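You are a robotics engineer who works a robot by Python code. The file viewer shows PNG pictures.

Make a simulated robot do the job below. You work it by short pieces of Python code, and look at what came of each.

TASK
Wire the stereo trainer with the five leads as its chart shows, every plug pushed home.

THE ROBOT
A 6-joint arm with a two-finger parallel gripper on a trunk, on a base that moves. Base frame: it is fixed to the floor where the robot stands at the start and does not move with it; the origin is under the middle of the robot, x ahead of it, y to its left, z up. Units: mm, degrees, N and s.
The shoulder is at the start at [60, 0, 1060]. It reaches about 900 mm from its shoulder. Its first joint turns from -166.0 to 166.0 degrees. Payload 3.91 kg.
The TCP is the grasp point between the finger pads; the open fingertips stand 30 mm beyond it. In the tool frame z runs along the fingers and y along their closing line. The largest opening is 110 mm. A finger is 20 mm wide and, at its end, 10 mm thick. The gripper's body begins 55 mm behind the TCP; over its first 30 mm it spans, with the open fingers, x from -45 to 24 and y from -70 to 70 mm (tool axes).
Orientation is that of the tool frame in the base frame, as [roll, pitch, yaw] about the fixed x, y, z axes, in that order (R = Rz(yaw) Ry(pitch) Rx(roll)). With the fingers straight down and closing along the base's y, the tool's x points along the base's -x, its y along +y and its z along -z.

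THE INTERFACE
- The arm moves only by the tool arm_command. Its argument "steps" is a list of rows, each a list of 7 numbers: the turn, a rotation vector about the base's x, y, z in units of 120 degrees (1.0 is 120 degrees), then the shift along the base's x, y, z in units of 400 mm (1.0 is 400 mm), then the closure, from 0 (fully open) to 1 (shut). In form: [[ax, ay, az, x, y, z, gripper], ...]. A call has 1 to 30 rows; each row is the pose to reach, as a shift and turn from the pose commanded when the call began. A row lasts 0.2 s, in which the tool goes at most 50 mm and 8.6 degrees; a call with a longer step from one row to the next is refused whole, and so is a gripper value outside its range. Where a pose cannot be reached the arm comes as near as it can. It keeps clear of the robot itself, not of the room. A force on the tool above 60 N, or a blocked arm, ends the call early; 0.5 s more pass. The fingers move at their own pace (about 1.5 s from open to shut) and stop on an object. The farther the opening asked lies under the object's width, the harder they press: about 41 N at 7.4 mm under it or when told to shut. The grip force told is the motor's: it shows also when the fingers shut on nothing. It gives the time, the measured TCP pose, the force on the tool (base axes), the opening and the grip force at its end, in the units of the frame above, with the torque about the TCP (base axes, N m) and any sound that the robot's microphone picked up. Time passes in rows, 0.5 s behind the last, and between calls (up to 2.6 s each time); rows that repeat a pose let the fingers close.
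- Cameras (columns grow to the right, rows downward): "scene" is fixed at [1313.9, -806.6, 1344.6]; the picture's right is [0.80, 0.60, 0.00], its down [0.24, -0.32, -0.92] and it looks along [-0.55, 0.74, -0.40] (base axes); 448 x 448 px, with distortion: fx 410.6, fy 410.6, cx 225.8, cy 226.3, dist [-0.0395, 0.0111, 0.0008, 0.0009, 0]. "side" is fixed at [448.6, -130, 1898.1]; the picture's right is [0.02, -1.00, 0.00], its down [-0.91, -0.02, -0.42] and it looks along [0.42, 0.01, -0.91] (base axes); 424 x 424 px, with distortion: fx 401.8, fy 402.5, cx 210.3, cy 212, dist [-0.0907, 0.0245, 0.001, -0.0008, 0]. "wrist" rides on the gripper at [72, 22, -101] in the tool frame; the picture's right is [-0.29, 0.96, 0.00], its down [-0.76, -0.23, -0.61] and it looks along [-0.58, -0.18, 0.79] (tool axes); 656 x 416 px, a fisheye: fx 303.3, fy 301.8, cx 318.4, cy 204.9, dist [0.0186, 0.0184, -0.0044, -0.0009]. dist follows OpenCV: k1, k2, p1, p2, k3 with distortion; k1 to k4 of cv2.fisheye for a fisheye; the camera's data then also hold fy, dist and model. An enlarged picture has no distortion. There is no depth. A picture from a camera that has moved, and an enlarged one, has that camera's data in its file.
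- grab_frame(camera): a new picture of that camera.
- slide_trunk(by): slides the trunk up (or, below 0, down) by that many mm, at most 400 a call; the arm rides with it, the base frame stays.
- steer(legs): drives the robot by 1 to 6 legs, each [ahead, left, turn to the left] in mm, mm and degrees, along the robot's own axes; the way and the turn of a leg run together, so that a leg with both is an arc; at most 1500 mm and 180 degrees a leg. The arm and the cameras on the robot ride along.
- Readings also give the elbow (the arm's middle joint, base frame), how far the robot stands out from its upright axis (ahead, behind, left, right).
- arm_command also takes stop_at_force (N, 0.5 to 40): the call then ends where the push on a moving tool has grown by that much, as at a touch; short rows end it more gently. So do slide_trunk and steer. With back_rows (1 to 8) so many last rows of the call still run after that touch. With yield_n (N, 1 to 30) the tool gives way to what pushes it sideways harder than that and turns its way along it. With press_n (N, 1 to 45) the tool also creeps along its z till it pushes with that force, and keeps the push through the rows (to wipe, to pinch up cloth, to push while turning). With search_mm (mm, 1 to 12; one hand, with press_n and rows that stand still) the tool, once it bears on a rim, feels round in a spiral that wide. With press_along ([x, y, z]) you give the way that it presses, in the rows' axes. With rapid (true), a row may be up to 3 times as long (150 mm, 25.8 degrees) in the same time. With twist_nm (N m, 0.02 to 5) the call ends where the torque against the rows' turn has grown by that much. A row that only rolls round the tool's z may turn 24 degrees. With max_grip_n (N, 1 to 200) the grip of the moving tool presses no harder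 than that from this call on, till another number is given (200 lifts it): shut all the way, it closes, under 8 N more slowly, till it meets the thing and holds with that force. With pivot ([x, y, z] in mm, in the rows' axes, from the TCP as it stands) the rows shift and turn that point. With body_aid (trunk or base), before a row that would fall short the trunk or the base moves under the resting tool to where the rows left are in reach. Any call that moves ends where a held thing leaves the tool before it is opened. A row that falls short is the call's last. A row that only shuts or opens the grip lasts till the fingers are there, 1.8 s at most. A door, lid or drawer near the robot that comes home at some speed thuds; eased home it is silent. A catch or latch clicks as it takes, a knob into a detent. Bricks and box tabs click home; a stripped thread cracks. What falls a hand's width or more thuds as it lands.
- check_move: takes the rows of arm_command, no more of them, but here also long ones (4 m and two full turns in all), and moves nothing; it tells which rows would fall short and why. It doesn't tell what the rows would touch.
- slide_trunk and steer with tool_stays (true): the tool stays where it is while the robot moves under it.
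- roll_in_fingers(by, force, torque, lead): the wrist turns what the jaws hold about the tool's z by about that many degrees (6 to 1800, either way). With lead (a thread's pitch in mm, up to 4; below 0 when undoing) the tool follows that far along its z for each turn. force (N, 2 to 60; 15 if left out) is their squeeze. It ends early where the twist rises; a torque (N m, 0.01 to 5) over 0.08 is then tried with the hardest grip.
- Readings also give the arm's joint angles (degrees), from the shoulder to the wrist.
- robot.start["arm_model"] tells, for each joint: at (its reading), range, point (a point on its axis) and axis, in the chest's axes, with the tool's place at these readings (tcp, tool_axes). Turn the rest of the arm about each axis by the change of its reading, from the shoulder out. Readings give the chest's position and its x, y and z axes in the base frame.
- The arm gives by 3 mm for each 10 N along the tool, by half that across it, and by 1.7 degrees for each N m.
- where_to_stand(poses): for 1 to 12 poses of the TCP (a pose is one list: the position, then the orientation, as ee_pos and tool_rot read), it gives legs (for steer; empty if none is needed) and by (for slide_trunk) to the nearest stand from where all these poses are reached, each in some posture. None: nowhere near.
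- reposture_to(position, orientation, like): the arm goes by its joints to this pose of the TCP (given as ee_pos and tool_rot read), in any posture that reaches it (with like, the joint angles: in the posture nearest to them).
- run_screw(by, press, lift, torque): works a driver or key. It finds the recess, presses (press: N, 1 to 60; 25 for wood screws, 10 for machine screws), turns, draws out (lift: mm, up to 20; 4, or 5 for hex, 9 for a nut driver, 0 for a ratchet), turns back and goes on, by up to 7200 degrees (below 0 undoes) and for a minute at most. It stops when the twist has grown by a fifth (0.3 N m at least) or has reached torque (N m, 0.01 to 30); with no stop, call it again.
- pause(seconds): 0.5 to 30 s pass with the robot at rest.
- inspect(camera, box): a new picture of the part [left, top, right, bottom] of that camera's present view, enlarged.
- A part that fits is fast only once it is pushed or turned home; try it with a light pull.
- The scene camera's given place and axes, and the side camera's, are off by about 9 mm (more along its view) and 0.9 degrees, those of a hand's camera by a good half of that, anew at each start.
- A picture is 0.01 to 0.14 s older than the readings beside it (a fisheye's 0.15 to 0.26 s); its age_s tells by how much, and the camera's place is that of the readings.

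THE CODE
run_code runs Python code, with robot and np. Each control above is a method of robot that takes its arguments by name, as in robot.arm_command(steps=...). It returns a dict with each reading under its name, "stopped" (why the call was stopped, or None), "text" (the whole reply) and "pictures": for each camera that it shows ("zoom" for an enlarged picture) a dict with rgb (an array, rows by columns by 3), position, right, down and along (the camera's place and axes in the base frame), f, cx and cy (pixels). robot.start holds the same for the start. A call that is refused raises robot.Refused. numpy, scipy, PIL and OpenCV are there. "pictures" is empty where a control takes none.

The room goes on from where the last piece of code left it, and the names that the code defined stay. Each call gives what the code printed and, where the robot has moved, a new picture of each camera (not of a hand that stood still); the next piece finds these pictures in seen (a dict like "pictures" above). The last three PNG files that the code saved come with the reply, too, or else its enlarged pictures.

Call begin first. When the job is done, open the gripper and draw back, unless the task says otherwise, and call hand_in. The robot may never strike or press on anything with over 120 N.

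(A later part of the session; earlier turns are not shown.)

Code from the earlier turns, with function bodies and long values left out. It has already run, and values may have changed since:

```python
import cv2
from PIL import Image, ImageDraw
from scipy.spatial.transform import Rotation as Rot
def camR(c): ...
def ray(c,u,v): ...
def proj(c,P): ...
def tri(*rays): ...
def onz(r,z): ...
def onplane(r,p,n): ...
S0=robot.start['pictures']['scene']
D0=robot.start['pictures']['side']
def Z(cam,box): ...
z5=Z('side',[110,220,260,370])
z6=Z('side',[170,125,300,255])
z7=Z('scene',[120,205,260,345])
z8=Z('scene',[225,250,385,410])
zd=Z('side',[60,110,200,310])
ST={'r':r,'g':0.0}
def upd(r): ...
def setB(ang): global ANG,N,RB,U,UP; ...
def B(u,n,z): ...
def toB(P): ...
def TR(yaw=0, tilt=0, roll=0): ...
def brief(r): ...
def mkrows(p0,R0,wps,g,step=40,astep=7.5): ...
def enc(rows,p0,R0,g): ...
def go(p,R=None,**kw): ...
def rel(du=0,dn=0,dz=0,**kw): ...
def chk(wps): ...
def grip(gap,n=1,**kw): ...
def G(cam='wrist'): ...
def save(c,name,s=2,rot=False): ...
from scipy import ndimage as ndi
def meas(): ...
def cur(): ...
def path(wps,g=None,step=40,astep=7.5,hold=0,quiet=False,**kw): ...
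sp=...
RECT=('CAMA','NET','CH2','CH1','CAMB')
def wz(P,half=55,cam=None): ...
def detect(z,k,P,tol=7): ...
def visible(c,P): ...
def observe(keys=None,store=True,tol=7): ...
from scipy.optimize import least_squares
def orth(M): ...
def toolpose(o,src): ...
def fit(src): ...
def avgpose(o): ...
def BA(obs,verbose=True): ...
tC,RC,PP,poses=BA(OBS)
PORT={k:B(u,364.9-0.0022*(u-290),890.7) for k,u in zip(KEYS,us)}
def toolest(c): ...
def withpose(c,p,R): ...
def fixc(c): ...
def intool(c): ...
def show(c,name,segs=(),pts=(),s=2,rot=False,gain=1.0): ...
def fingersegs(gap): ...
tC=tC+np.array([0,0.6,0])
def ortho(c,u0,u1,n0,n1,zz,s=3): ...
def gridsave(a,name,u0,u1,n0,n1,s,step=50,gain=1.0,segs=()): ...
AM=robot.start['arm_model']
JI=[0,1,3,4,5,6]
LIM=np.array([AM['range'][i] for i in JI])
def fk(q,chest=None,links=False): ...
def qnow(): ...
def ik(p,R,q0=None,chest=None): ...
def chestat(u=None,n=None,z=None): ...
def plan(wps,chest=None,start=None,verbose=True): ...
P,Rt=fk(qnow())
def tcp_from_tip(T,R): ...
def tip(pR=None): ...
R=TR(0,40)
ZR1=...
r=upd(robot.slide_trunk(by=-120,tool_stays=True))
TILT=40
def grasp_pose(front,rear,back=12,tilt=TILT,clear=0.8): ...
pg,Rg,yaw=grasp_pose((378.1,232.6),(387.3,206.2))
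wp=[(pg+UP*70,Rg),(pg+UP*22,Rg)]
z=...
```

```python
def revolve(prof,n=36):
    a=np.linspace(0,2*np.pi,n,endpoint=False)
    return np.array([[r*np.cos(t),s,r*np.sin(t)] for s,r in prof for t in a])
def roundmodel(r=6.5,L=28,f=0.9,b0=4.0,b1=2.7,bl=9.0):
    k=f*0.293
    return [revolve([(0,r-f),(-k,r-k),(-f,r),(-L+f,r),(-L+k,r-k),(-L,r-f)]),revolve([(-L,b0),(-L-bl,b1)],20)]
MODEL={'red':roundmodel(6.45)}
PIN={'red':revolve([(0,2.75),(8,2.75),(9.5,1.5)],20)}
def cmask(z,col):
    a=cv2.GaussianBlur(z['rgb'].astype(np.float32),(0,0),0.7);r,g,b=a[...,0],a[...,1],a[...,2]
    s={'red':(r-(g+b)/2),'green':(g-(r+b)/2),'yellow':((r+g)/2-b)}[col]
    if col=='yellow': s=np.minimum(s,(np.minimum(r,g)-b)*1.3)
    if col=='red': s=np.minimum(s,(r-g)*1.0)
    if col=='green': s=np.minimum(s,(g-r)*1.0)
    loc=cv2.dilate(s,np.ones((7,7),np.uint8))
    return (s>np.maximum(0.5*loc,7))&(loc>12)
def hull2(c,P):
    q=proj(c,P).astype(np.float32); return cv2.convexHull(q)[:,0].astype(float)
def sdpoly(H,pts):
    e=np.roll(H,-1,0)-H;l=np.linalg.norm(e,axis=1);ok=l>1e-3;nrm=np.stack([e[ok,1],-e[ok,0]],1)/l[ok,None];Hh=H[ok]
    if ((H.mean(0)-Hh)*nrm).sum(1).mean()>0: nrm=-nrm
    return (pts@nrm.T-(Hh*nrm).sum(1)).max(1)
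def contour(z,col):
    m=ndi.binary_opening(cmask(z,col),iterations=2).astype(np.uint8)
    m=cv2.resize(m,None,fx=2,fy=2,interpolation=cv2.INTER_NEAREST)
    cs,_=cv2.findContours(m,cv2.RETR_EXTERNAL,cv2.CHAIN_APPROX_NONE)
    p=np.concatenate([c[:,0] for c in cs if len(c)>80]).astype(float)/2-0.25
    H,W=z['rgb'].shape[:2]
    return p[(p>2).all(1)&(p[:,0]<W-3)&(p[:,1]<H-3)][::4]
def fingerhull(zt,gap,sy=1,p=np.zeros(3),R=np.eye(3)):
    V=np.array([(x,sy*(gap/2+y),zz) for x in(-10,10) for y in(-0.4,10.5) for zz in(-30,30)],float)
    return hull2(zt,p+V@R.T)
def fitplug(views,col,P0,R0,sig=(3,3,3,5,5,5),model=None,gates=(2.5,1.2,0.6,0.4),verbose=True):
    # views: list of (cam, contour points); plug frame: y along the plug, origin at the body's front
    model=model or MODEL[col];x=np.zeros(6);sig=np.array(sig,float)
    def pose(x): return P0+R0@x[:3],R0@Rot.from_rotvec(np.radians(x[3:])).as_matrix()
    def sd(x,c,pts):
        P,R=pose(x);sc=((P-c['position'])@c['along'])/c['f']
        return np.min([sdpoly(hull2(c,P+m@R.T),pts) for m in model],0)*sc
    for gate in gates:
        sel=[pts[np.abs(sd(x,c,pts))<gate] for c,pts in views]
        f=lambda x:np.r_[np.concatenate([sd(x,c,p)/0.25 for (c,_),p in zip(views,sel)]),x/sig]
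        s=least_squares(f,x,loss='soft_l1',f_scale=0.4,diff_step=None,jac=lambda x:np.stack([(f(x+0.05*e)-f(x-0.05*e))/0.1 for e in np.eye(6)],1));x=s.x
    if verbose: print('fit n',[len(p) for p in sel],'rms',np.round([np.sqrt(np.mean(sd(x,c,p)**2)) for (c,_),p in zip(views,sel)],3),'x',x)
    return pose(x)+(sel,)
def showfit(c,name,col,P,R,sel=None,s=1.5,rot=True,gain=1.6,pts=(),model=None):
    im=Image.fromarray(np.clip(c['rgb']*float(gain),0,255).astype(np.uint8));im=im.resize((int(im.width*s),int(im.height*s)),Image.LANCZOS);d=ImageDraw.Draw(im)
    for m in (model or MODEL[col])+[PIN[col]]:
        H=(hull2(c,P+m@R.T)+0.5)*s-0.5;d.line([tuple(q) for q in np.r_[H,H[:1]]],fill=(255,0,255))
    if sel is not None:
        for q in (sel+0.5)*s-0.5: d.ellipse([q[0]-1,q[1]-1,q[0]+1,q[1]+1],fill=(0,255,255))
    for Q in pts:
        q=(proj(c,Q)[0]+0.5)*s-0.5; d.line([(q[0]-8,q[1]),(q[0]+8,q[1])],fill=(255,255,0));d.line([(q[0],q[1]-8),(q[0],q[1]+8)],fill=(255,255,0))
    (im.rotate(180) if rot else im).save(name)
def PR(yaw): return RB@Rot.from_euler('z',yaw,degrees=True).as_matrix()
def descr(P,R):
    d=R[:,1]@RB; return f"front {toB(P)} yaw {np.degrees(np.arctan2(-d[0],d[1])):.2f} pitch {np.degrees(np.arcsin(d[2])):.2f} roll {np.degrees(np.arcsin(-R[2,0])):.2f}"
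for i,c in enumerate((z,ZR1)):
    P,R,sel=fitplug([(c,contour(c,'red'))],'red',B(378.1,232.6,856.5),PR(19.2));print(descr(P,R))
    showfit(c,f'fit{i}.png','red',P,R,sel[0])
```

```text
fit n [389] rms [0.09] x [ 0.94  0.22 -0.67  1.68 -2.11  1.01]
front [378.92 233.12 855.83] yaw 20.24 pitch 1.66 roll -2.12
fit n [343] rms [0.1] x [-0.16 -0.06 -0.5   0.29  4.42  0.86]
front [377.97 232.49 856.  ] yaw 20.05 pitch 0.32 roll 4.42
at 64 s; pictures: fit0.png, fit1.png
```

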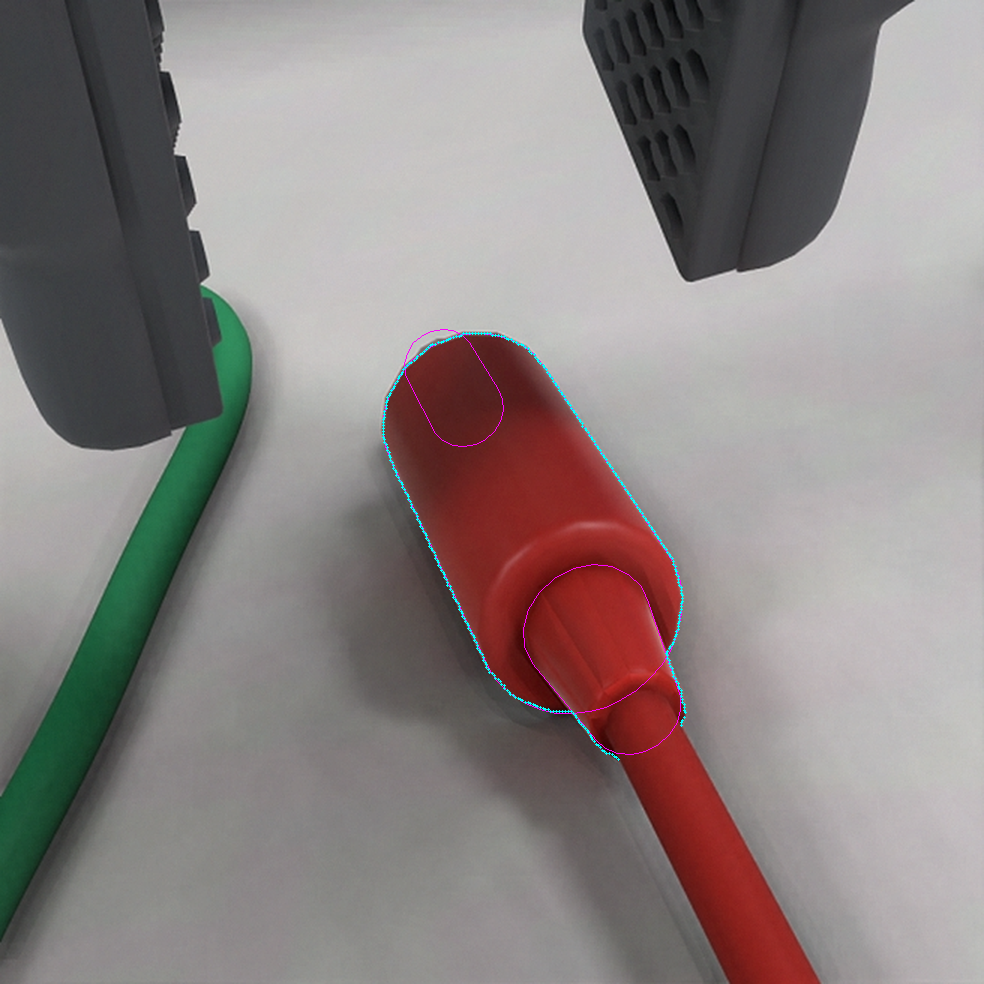

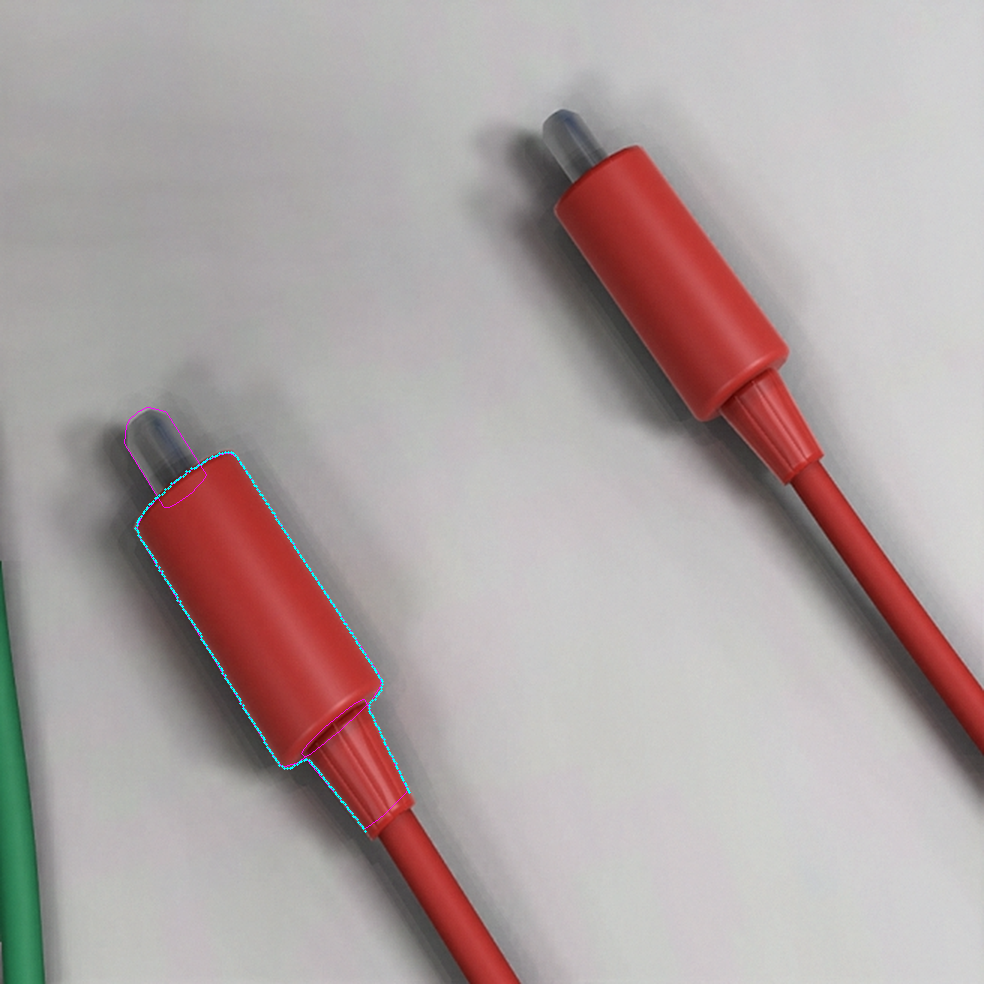

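```python
MODEL['red']=roundmodel(6.45,bl=10,f=1.0)
P,R,sel=fitplug([(z,contour(z,'red'))],'red',B(378.1,232.6,856.5),PR(19.2));print(descr(P,R))
def down_and_grip(pg,Rg,gap,rise=0.7):
    path([(pg+UP*5,Rg)],g=1-gap/110,step=10,hold=1,quiet=True,stop_at_force=6)
    if ST['r']['stopped']: return False
    r=rel(dz=-9,step=1.0,stop_at_force=2.0,quiet=True)
    p,Rm=meas(); print('low corner',toB(p+Rm@[10,0,30]))
    ST['cmd']=(ST['cmd'][0],Rg if False else ST['cmd'][1])
    rel(dz=rise,quiet=True,hold=1)
    r=grip(0,3)
    return True
f=toB(P)[:2];d=(R[:,1]@RB)[:2]
pg,Rg,yaw=grasp_pose(f,f-d)
if down_and_grip(pg,Rg,24):
    c=G(); z0=intool(Z('wrist',[265,80,385,200]))
    rel(dz=35,step=12,hold=2)
    z1=intool(Z('wrist',[265,80,385,200]))
    save(z0,'a.png',1.5,True);save(z1,'b.png',1.5,True)
```

```text
fit n [397] rms [0.06] x [ 0.92  0.03 -0.57  1.3  -0.25  0.93]
front [378.96 232.93 855.93] yaw 20.14 pitch 1.30 roll -0.26
t 67.5 tcpB [388.69 203.08 878.7 ] rpy [-179.9, 39.8, -87.6] F_B [-0.46  0.48  3.1 ] T_B [ 0.01 -0.02  0.05] gap 24.0 gf 0.2 J [18.0, 23.5, 0.0, 83.5, 34.0, 44.9, -56.5] stopped: stopped in row 8: the force on the tool changed by as much as was asked; the commanded pose now lies on the row's line, as far along as the tool got
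   >> stopped in row 8: the force on the tool changed by as much as was asked; the commanded pose now lies on the row's line, as far along as the tool got
low corner [384.86 213.94 849.25]
t 69.2 tcpB [389.15 201.96 879.6 ] rpy [179.9, 39.8, -87.1] F_B [-0.3  -0.72  0.7 ] T_B [-0.01 -0.03  0.  ] gap 11.3 gf 41.0 J [18.2, 23.5, 0.0, 83.3, 34.1, 45.6, -56.9] stopped: None
   >> mean force: [-0.21, -0.04, 0.09]
t 70.4 tcpB [388.02 202.55 914.5 ] rpy [179.9, 39.8, -87.1] F_B [ 0.1   0.35 -0.5 ] T_B [-0.01  0.03  0.01] gap 11.3 gf 40.9 J [18.1, 21.7, 0.0, 79.4, 31.3, 50.3, -52.7] stopped: None
   >> mean force: [-0.17, -0.15, 0.36]
at 70 s; pictures: scene, wrist, side, a.png, b.png
```

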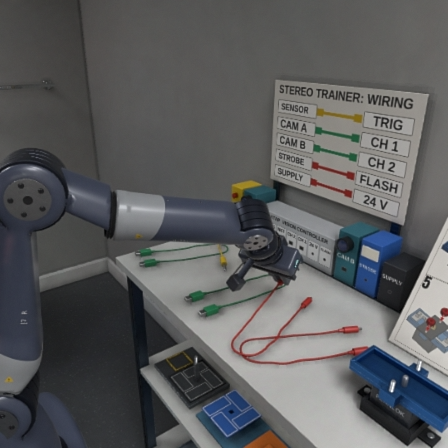

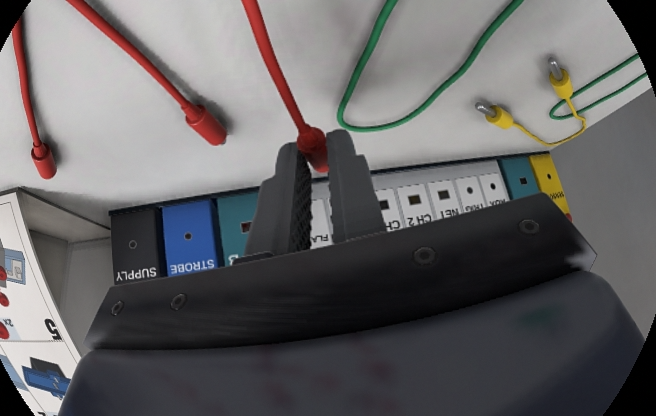

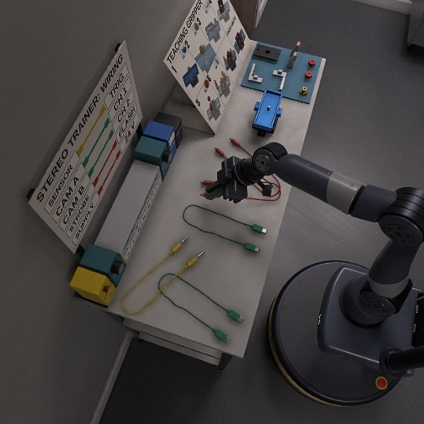

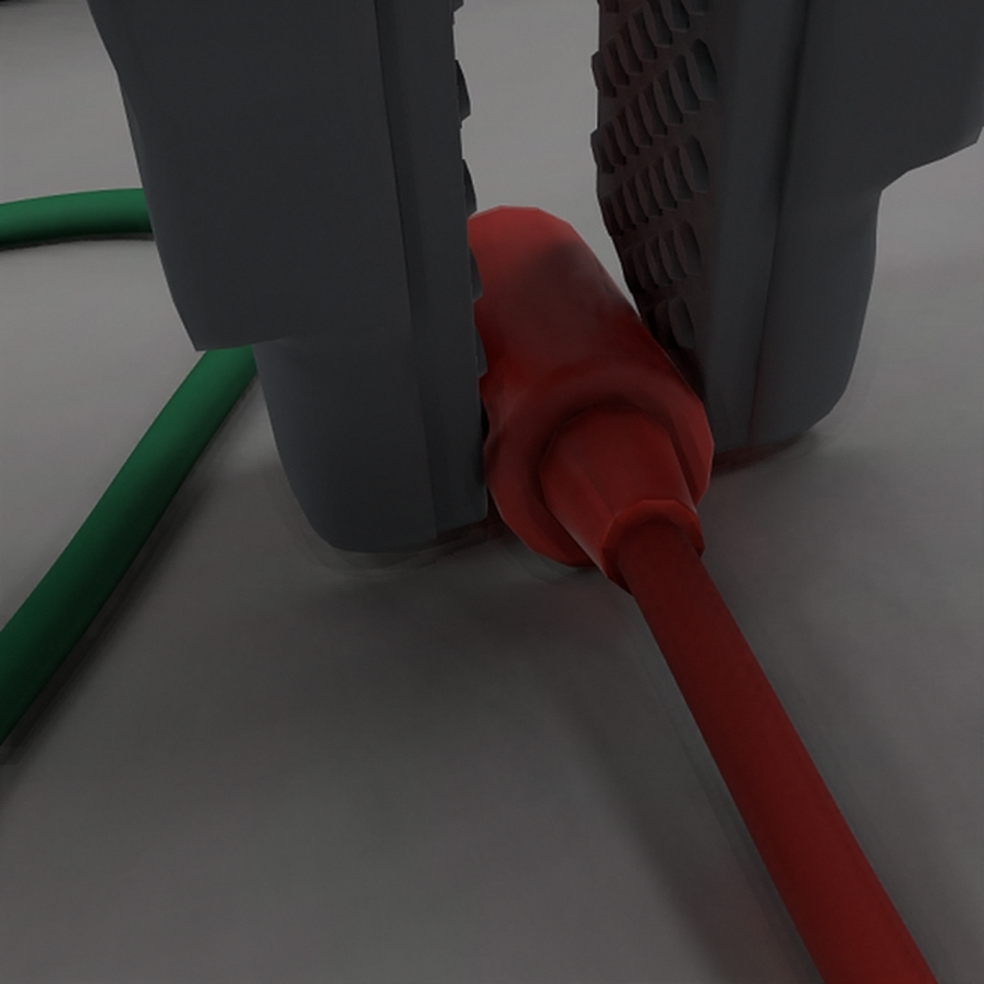

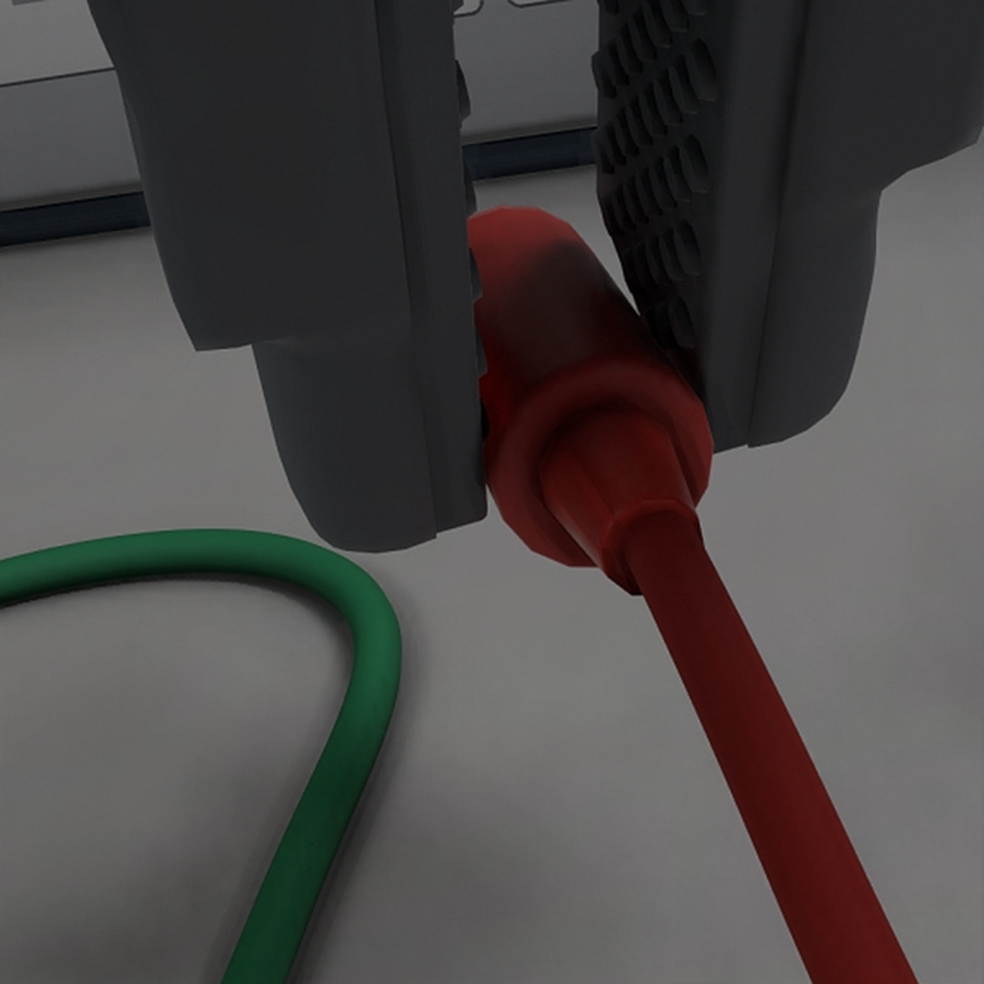

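```python
PINL={'red':9.5}
def nominal_inhand(back=12,tilt=40,dz=-0.7):
    a=np.radians(tilt);h=np.array([-np.cos(a),0,np.sin(a)]);up=np.array([-np.sin(a),0,-np.cos(a)])
    return np.array([0,0,30.])+back*h+dz*up,np.array([[0,-1,0],h,up]).T
HB=[265,80,385,200]
def inhand(col,P0,R0,z=None,name='hand.png',sig=(1,3,1.5,4,4,1.5),box=None):
    z=z or intool(Z('wrist',box or HB));pts=contour(z,col)
    pts=pts[sdpoly(fingerhull(z,ST['r']['finger_gap']),pts)>9]
    P,R,sel=fitplug([(z,pts)],col,P0,R0,sig=sig)
    if name: showfit(z,name,col,P,R,sel[0],gain=2)
    return P,R
def detect(z,k,P,tol=5):
    q=proj(z,P)[0]
    J=np.array([proj(z,P+U)[0]-q,proj(z,P+UP)[0]-q]).T; s2=abs(np.linalg.det(J));Ji=np.linalg.inv(J)
    H,W=z['rgb'].shape[:2]
    if not(15<q[0]<W-15 and 15<q[1]<H-15): return None
    m=int((tol+9)*np.abs(J).sum(1).max());x0=max(0,int(q[0])-m);y0=max(0,int(q[1])-m)
    g=cv2.GaussianBlur(z['rgb'][y0:int(q[1])+m,x0:int(q[0])+m,1 if k=='SENSOR' else 2].astype(np.float32),(0,0),0.8)
    A0=(13*9 if k in RECT else 36)*s2;out=[]
    for th in np.arange(15,100,2.5):
        n,lab,st,ce=cv2.connectedComponentsWithStats((g<th).astype(np.uint8),connectivity=4)
        for i in range(1,n):
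            if not 0.55*A0<st[i,4]<1.6*A0: continue
            if st[i,0]==0 or st[i,1]==0 or st[i,0]+st[i,2]==g.shape[1] or st[i,1]+st[i,3]==g.shape[0]: continue
            ys,xs=np.nonzero(ndi.binary_fill_holes(lab==i));xs=xs+x0;ys=ys+y0
            c=np.array([xs.mean(),ys.mean()])
            if np.linalg.norm(Ji@(c-q))>tol: continue
            C=np.cov(((np.stack([xs,ys],1)-c)@Ji.T).T);a=len(xs)/s2
            if k in RECT: wd,ht=np.sqrt(12*np.diag(C)); fill=a/(wd*ht); ok=abs(fill-1)<0.015 and 1.35<wd/ht<1.56
            else: wd,ht=4*np.sqrt(np.diag(C)); fill=a/(np.pi/4*wd*ht); ok=abs(fill-1)<0.012 and 0.94<wd/ht<1.08
            if ok: out.append((c,wd,ht,th))
    return out[len(out)//2] if out else None
USED=set()
def locate(nmax=6,verbose=True):
    c=fixc(G());p0,R0=c['tool'];T=toB(tip((p0,R0)))[0];obs=[]
    for k in sorted(PORT,key=lambda k:abs(toB(PORT[k])[0]-T)):
        if len(obs)>=nmax or k in USED or not visible(c,PORT[k]): continue
        z=withpose(wz(PORT[k],cam=c),p0,R0);d=detect(z,k,PORT[k])
        if d is not None:
            v=np.array([(d[0][0]-z['cx'])/z['f'],(d[0][1]-z['cy'])/z['f'],1]);obs.append((k,v/np.linalg.norm(v)))
    def pose(x): return p0+x[:3],Rot.from_rotvec(np.radians(x[3:])).as_matrix()@R0
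    def f(x):
        p,R=pose(x);cp=p+R@tC;cR=R@RC
        return np.r_[np.ravel([np.cross(v,(PORT[k]-cp)@cR)/0.06 for k,v in obs]),x[:3]/0.7,x[3:]/0.2]
    s=least_squares(f,np.zeros(6),loss='soft_l1',f_scale=3)
    if verbose: print('locate',[k for k,v in obs],'rms',round(float(np.sqrt(np.mean(s.fun[:-6]**2))*0.06),3) if obs else None,'corr',s.x[:3]@RB,s.x[3:]@RB)
    return pose(s.x)
FACEYAW=-0.13
def target(k,Ph,Rh,col,standoff):
    Rp=PR(FACEYAW)
    if col!='green':
        # round plug: keep the hand's closing line level
        y=Rh[:,1];x=np.array([0,-1,0.]);x=x-y*(x@y);x/=np.linalg.norm(x);Rh=np.array([x,y,np.cross(x,y)]).T
    R=Rp@Rh.T
    return PORT[k]-Rp[:,1]*(PINL[col]+standoff)-R@Ph,R
def report(k,Ph,Rh,col,pR):
    p,R=pR;P=p+R@Ph;Rp=R@Rh;t=P+Rp[:,1]*PINL[col]
    print(k,'pin tip - port (u,n,z)',(t-PORT[k])@RB,'| body front',(P-PORT[k])@RB,descr(P,Rp).split(']')[1])
    return (t-PORT[k])@RB
def servo(k,Ph,Rh,col,standoff,pR,**kw):
    pt,Rt=target(k,Ph,Rh,col,standoff);pc,Rc=cur()
    return go(pc+pt-pR[0],Rt@pR[1].T@Rc,**kw)
Pn,Rn_=nominal_inhand()
Ph,Rh=inhand('red',Pn,Rn_,z1)
pt,Rt=target('FLASH',Ph,Rh,'red',14)
wp=[(pt-N*40+UP*5,Rt),(pt,Rt)]
if plan(wp):
    path(wp,step=20,hold=3)
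    pR=locate();report('FLASH',Ph,Rh,'red',pR)
```

```text
fit n [225] rms [0.17] x [ 0.01  2.29 -0.92  2.9   2.37  0.85]
  q [  8.  29.  67.   6.  47. -10.] err 0.0
  q [ 8. 35. 58.  5. 50. -9.] err 0.0
worst 0.0 min|pitch| 46 limit margin 56
t 72.5 tcpB [371.89 308.13 916.9 ] rpy [179.6, 37.7, -108.0] F_B [-0.29 -0.41 -1.2 ] T_B [ 0.05 -0.02 -0.01] gap 11.3 gf 41.0 J [7.8, 35.1, 0.0, 58.9, 6.4, 48.8, -10.0] stopped: None
   >> mean force: [0.23, -0.07, -0.26]
locate ['24V', 'CAMB', 'CH1', 'CH2', 'STROBE', 'NET'] rms 0.016 corr [-0.17  0.76  0.33] [ 0.05 -0.01 -0.04]
FLASH pin tip - port (u,n,z) [  0.43 -13.39   1.02] | body front [  0.47 -22.89   0.91]  yaw 0.26 pitch 0.65 roll 2.75
at 73 s; pictures: scene, wrist, side, hand.png
```

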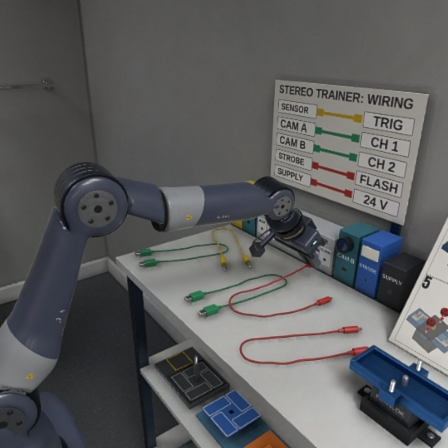

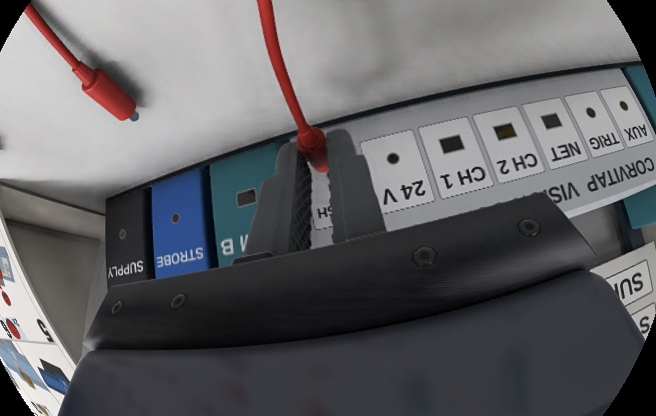

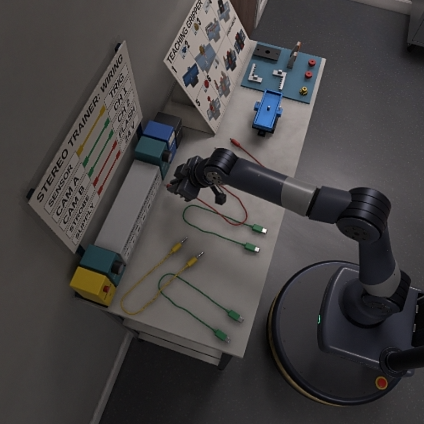

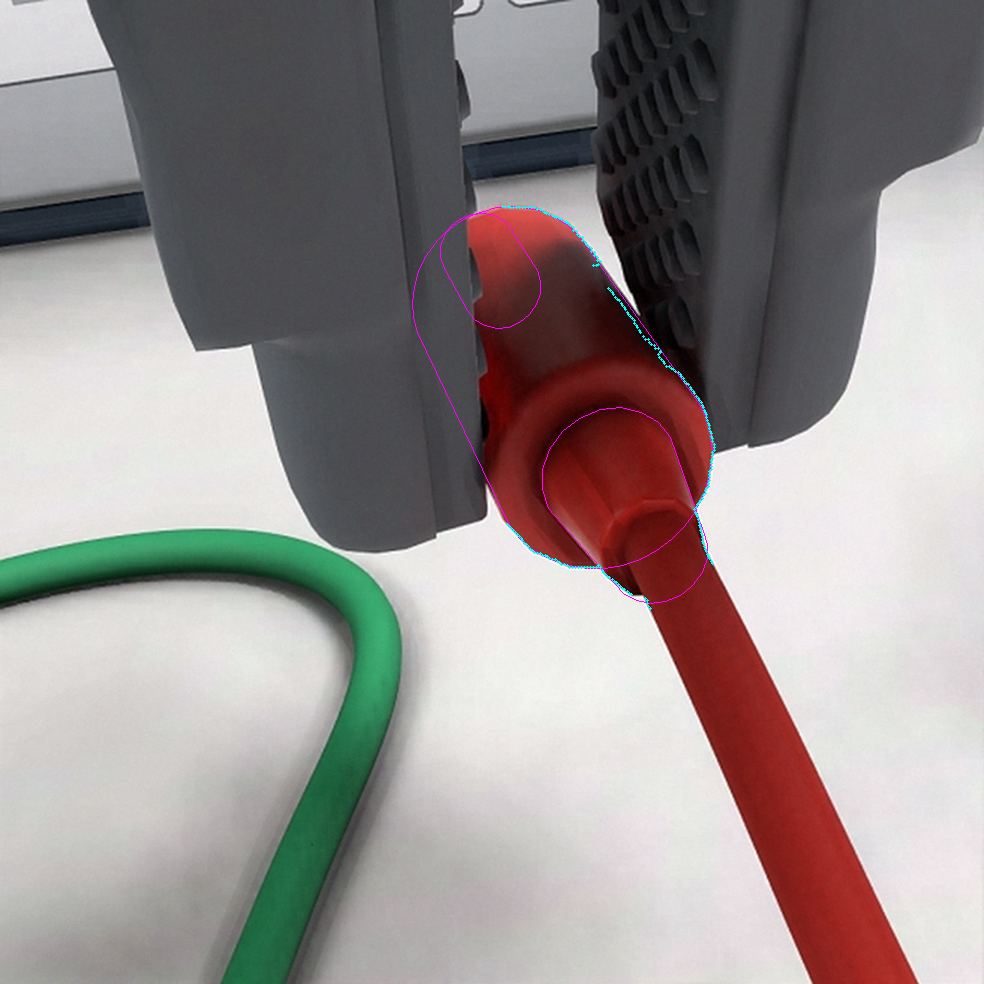

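```python
# refine the scene camera with the socket row and the plug places found before
def refine_cam(c,obs,sp=9,sa=0.9):
    R0=orth(camR(c));p0=np.array(c['position'],float)
    def mk(x,z):
        d=dict(z);R=Rot.from_rotvec(np.radians(x[3:])).as_matrix()@R0;d['position']=p0+x[:3];d['right'],d['down'],d['along']=R.T;return d
    f=lambda x:np.r_[np.ravel([(proj(mk(x,z),P)[0]-q)/z['f']*1500/s for z,q,P,s in obs]),x[:3]/sp,x[3:]/sa]
    s=least_squares(f,np.zeros(6));print('cam corr',s.x,'res',np.abs(s.fun[:-6]).max())
    return lambda z:mk(s.x,z)
obs=[(v[0],np.array(v[1:],float),PORT[k],0.7) for k,v in sp.items()]
obs+=[(z8,np.array([160,121.]),B(382.7,219.4,856.5),1.5),(z8,np.array([227,144.]),B(436.5,238.3,856.5),1.5),(z7,np.array([404,172.]),B(219,257,857.5),2),(z7,np.array([331,179.]),B(194,203,857.5),2),(z7,np.array([83,150.]),B(36,71,857),3),(z7,np.array([292,334.]),B(345,62,857),3)]
fixS=refine_cam(S0,obs)
obs=[(z6,np.array([124,245.]),B(382.7,219.4,856.5),1),(z6,np.array([124,190.]),B(436.5,238.3,856.5),1),(z6,np.array([161,90.]),B(551,239,856.5),2),(z5,np.array([189,76.]),B(219,257,857.5),2),(z5,np.array([232,117.]),B(194,203,857.5),2),(z5,np.array([315,322.]),B(36,71,857),3),(z6,np.array([285,336.]),B(345,62,857),3),(zd,np.array([171,391.]),PORT['SENSOR'],1.5)]
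fixD=refine_cam(D0,obs)
def FZ(cam,P,half=34):
    fx,c=(fixS,S0) if cam=='scene' else (fixD,D0);q=proj(fx(c),P)[0];n=c['rgb'].shape[0]
    x0=int(np.clip(q[0]-half,0,n-2*half));y0=int(np.clip(q[1]-half,0,n-2*half))
    return fx(Z(cam,[x0,y0,x0+2*half,y0+2*half]))
Ph2,Rh2=inhand('red',Pn,Rn_,z1,name=None,sig=(0.5,2,0.4,0.5,1,0.5))
report('FLASH',Ph2,Rh2,'red',pR)
for cam in('scene','side'):
    zz=FZ(cam,PORT['FLASH']-N*20)
    showfit(zz,cam+'.png','red',pR[0]+pR[1]@Ph2,pR[1]@Rh2,s=2.5,rot=False,pts=[PORT[k] for k in('FLASH','24V','CAMB')])
```

```text
cam corr [ -8.95  -2.1  -11.48   0.81  -0.61  -0.68] res 1.7752041348270307
cam corr [ 0.11  0.35 -5.2  -0.36  0.18 -0.27] res 1.2098240423725508
fit n [222] rms [0.17] x [-0.08  1.5  -0.69  2.34  1.17  0.67]
FLASH pin tip - port (u,n,z) [  0.36 -14.17   1.18] | body front [  0.38 -23.67   1.17]  yaw 0.13 pitch 0.09 roll 1.55
at 73 s; pictures: scene.png, side.png
```

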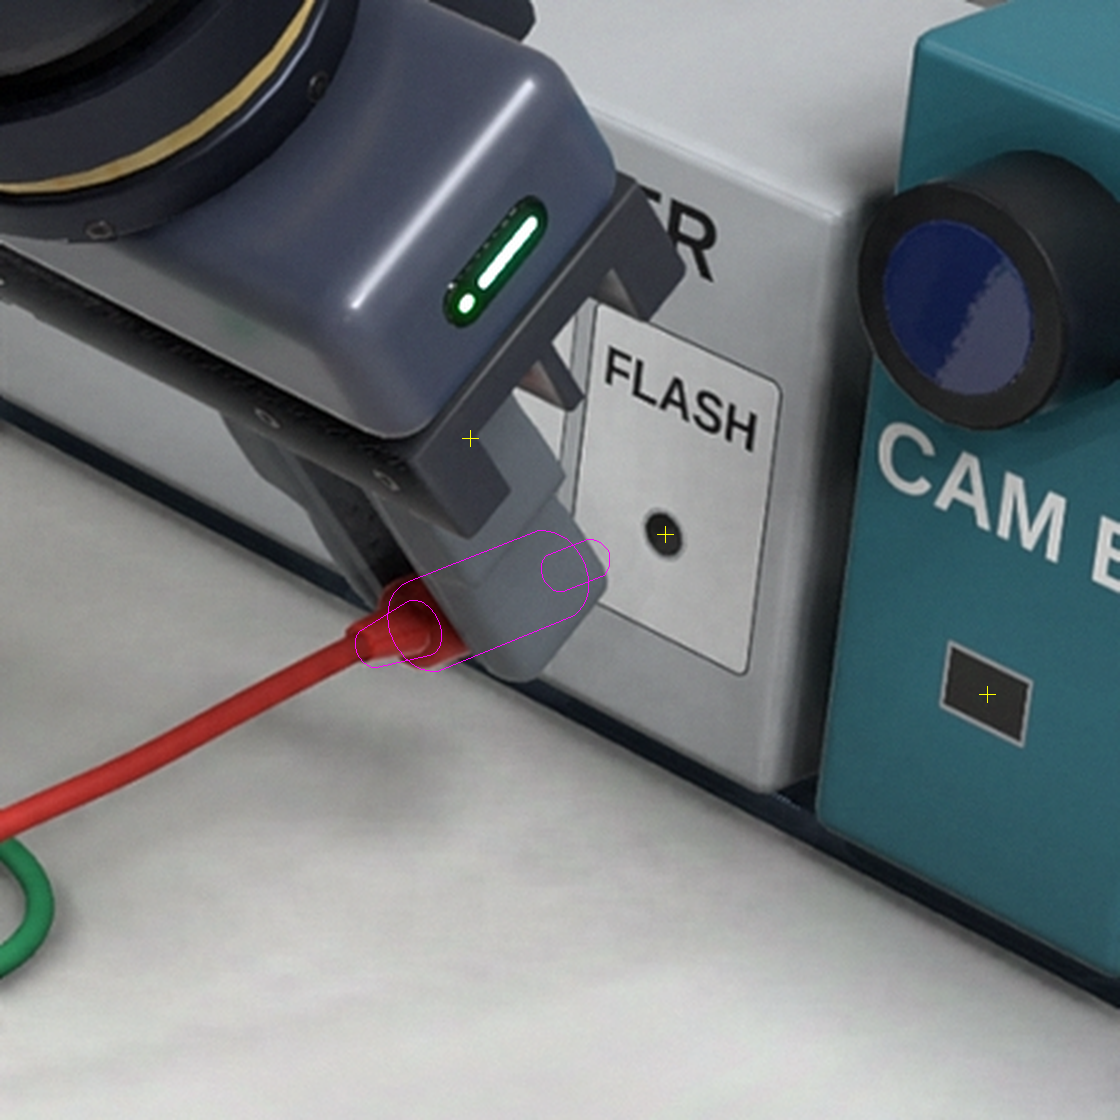

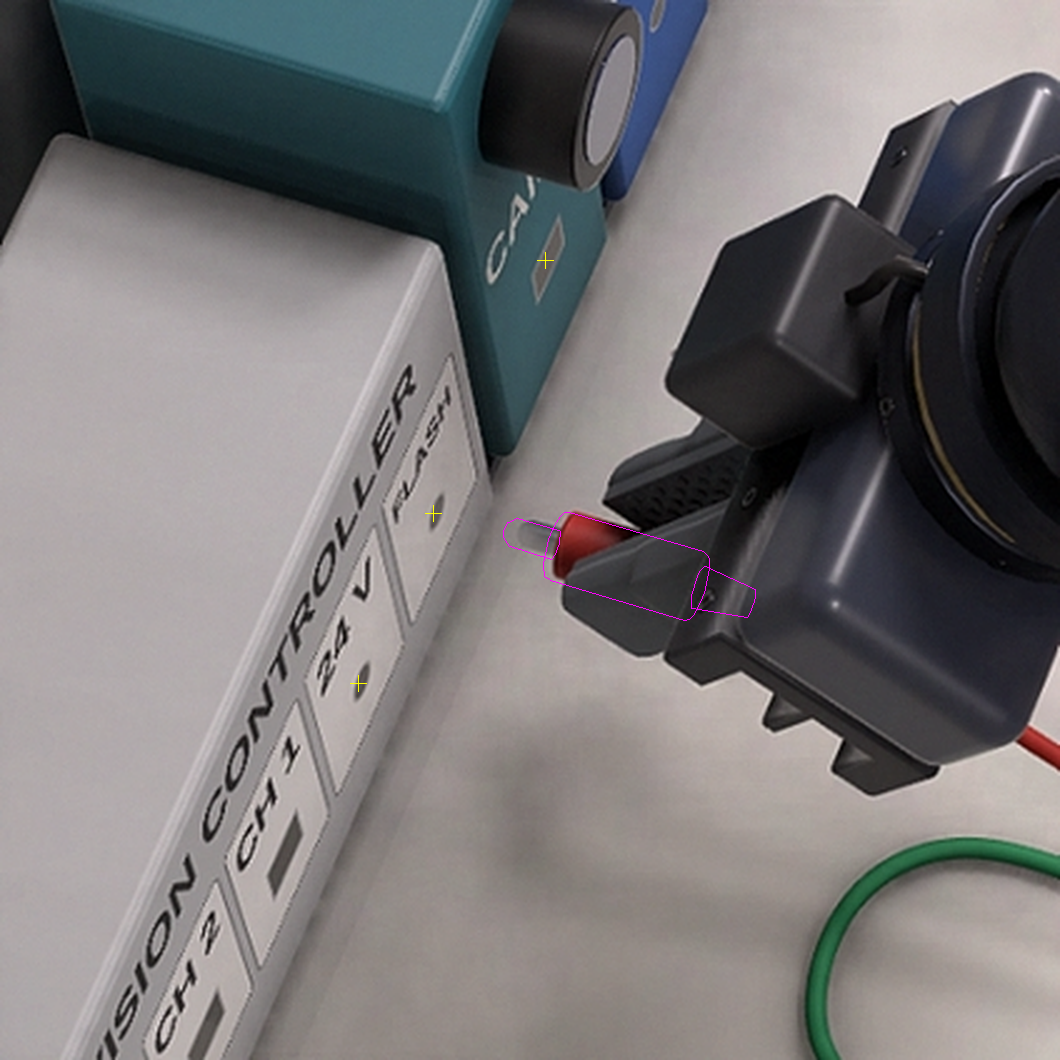

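```python
MODEL['red']=roundmodel(6.38,bl=9.5,f=0.8)
Ph,Rh=inhand('red',Pn,Rn_,z1,name=None,sig=(0.5,1,0.3,0.3,1,0.3))
report('FLASH',Ph,Rh,'red',pR)
servo('FLASH',Ph,Rh,'red',3,pR,step=4,hold=3,quiet=True)
pR=locate(4);e=report('FLASH',Ph,Rh,'red',pR)
if np.hypot(e[0],e[2])>0.35:
    servo('FLASH',Ph,Rh,'red',3,pR,step=4,hold=3,quiet=True)
    pR=locate(4);e=report('FLASH',Ph,Rh,'red',pR)
def push(d,F,step=1.0):
    r=rel(dn=d,step=step,stop_at_force=F,quiet=True)
    r2=upd(robot.pause(seconds=0.6)); brief(r2)
    return r
if np.hypot(e[0],e[2])<0.7:
    push(8,5)
    pR=locate(4);e=report('FLASH',Ph,Rh,'red',pR)
```

```text
fit n [225] rms [0.17] x [-0.2   0.43 -0.3   1.87  2.05  0.53]
FLASH pin tip - port (u,n,z) [  0.25 -15.22   1.54] | body front [  0.25 -24.72   1.6 ]  yaw -0.01 pitch -0.38 roll 2.42
locate ['24V', 'CAMB', 'CH1', 'CH2'] rms 0.007 corr [-0.21  0.45  0.52] [ 0.05 -0.02 -0.07]
FLASH pin tip - port (u,n,z) [-0.17 -3.4  -0.84] | body front [ -0.19 -12.9   -0.8 ]  yaw -0.07 pitch -0.22 roll 2.06
locate ['24V', 'CAMB', 'CH1', 'CH2'] rms 0.011 corr [ 0.44 -0.88  0.83] [ 0.02  0.07 -0.04]
FLASH pin tip - port (u,n,z) [ 0.4  -3.12  0.31] | body front [  0.39 -12.62   0.35]  yaw -0.04 pitch -0.24 roll 2.08
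t 77.8 tcpB [370.92 327.41 915.8 ] rpy [-180.0, 37.6, -107.8] F_B [-1.83 -3.19 -1.3 ] T_B [-0.18  0.04  0.06] gap 11.3 gf 41.0 J [7.4, 38.2, 0.0, 54.1, 5.8, 50.4, -9.4] stopped: None
   >> mean force: [-2.23, -3.12, -1.26]
locate ['24V', 'CAMB', 'CH1', 'CH2'] rms 0.01 corr [ 0.26 -0.28  0.36] [ 0.01  0.05 -0.02]
FLASH pin tip - port (u,n,z) [-0.2   3.33  0.51] | body front [-0.19 -6.17  0.6 ]  yaw 0.03 pitch -0.52 roll 2.15
at 78 s; pictures: scene, wrist, side, 282_zoom.png, 283_zoom.png, 284_zoom.png
```

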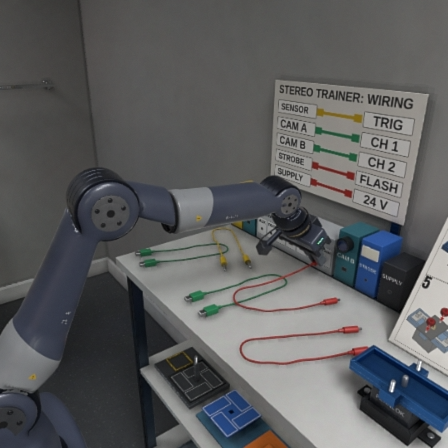

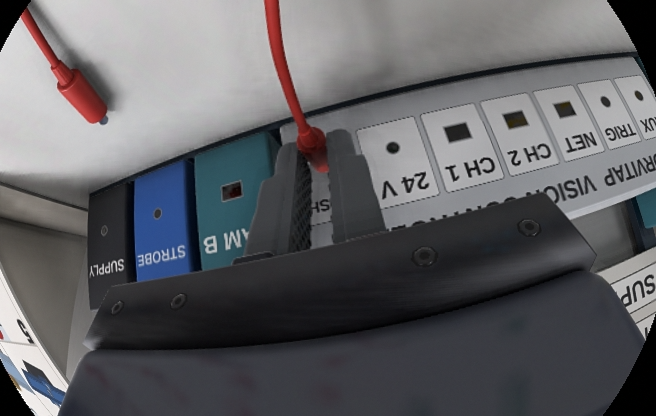

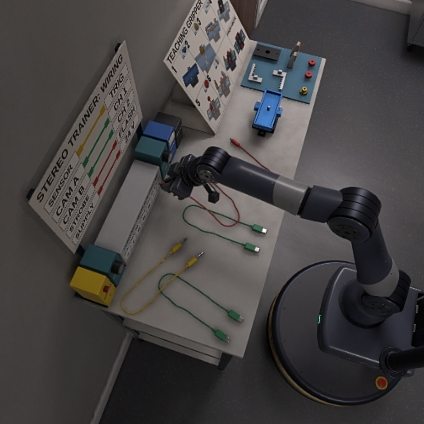

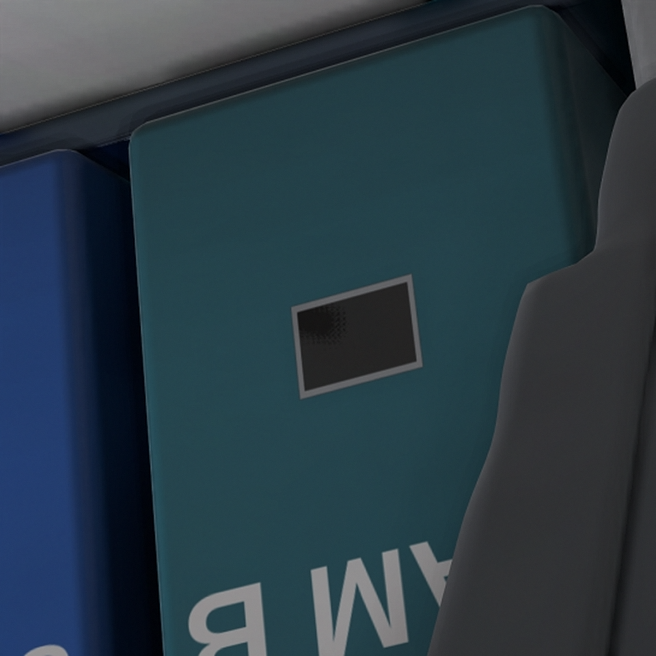

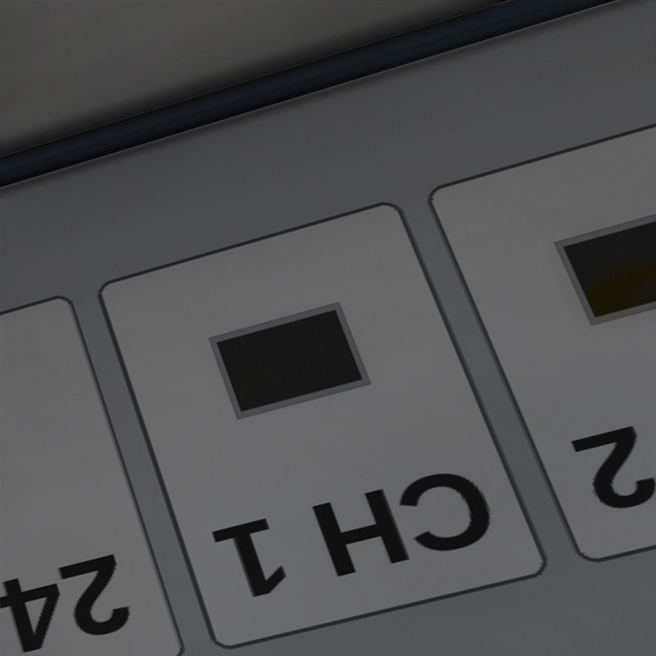

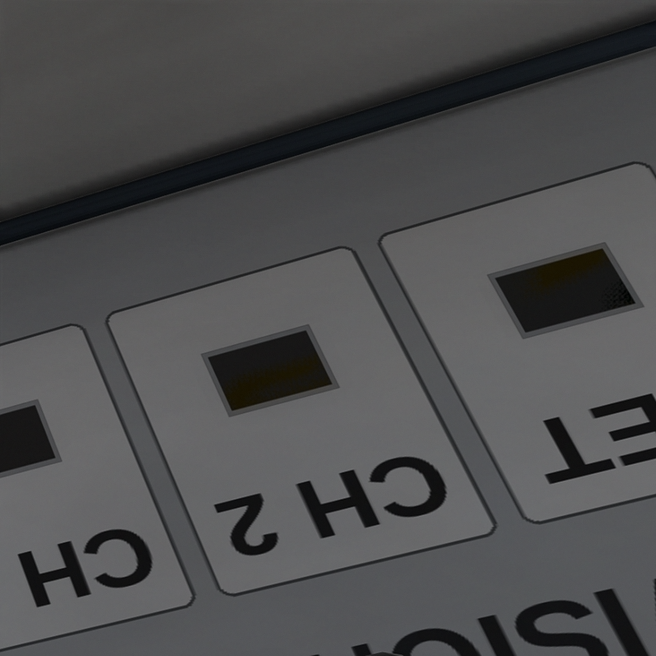

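```python
import re
def mforce(r):
    m=re.search(r'mean force: \[(.*?)\]',r['text'])
    return (np.array([float(x) for x in m.group(1).split(',')]) if m else np.array(r['force']))@RB
def extra(r):
    known=('time_s','ee_pos','tool_rot','force:','torque','finger_','joint','elbow','trunk travel','robot x','stands out','chest','mean force')
    return [l for l in r['text'].split('\n') if l.strip() and not l.startswith(known)]
def creep(total,Fmax=22,ds=1.5,k=0.12):
    done=0;F=mforce(ST['r'])
    while done<total-1e-6:
        d=min(ds,total-done)
        if -F[1]>Fmax-8: d=min(d,0.8)
        lat=np.clip(k*np.array([F[0],F[2]])*(np.abs([F[0],F[2]])>0.8),-0.4,0.4)
        r=rel(lat[0],d,lat[1],step=1.0,hold=3,quiet=True);done+=d;F=mforce(r)
        print(f'  +{done:.1f} tip',toB(tip()),'F',F,'T',np.array(r['torque'])@RB,'gap',r['finger_gap'],extra(r))
        if r['stopped'] or -F[1]>Fmax or np.hypot(F[0],F[2])>15: break
    return F
F=creep(12,Fmax=18)
pR=locate(4);e=report('FLASH',Ph,Rh,'red',pR)
Ph3,Rh3=inhand('red',Ph,Rh,None,sig=(0.5,2,0.3,1,1,0.5));report('FLASH',Ph3,Rh3,'red',pR)
zz=FZ('side',PORT['FLASH']-N*10);save(zz,'side.png',2.5)
```

```text
+1.5 tip [371.04 346.36 891.97] F [-0.82 -5.71 -1.12] T [-0.18  0.02  0.03] gap 11.3 []
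  +3.0 tip [371.09 346.69 892.  ] F [-0.94 -6.86 -0.62] T [-0.2   0.05  0.03] gap 11.3 []
  +4.5 tip [372.85 348.04 891.27] F [-0.62 -9.86 -0.86] T [-0.29  0.02  0.  ] gap 11.3 []
  +6.0 tip [370.89 349.46 892.74] F [  0.73 -11.68  -1.41] T [-0.34  0.   -0.01] gap 11.3 []
  +6.8 tip [371.26 351.21 891.9 ] F [ 1.21 -9.46 -1.35] T [-0.28 -0.01 -0.03] gap 11.3 []
  +8.3 tip [370.18 352.04 891.47] F [ 0.83 -9.3   1.07] T [-0.23 -0.04 -0.04] gap 11.3 ['heard: snap']
  +9.8 tip [370.17 352.04 891.47] F [ -0.14 -12.    -1.06] T [-0.28  0.03  0.03] gap 11.3 []
  +10.6 tip [370.14 352.1  891.54] F [  1.05 -13.56  -1.2 ] T [-0.31 -0.01 -0.03] gap 11.3 []
  +11.4 tip [370.26 352.08 891.61] F [  0.09 -15.72  -1.64] T [-0.34  0.02  0.02] gap 11.3 []
  +12.0 tip [370.22 352.08 891.61] F [ -1.34 -18.07   0.5 ] T [-0.41  0.01  0.04] gap 11.3 []
locate ['24V', 'CAMB', 'CH1', 'CH2'] rms 0.007 corr [0.86 0.09 0.45] [ 0.02  0.07 -0.05]
FLASH pin tip - port (u,n,z) [-0.2  10.26  0.3 ] | body front [-0.19  0.76  0.5 ]  yaw 0.04 pitch -1.19 roll 2.14
fit n [227] rms [0.12] x [ 0.15  0.36 -0.28  0.02  0.2  -0.08]
FLASH pin tip - port (u,n,z) [-0.05 10.61  0.01] | body front [-0.05  1.12  0.21]  yaw -0.04 pitch -1.17 roll 2.34
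at 88 s; pictures: scene, wrist, side, hand.png, side.png
```

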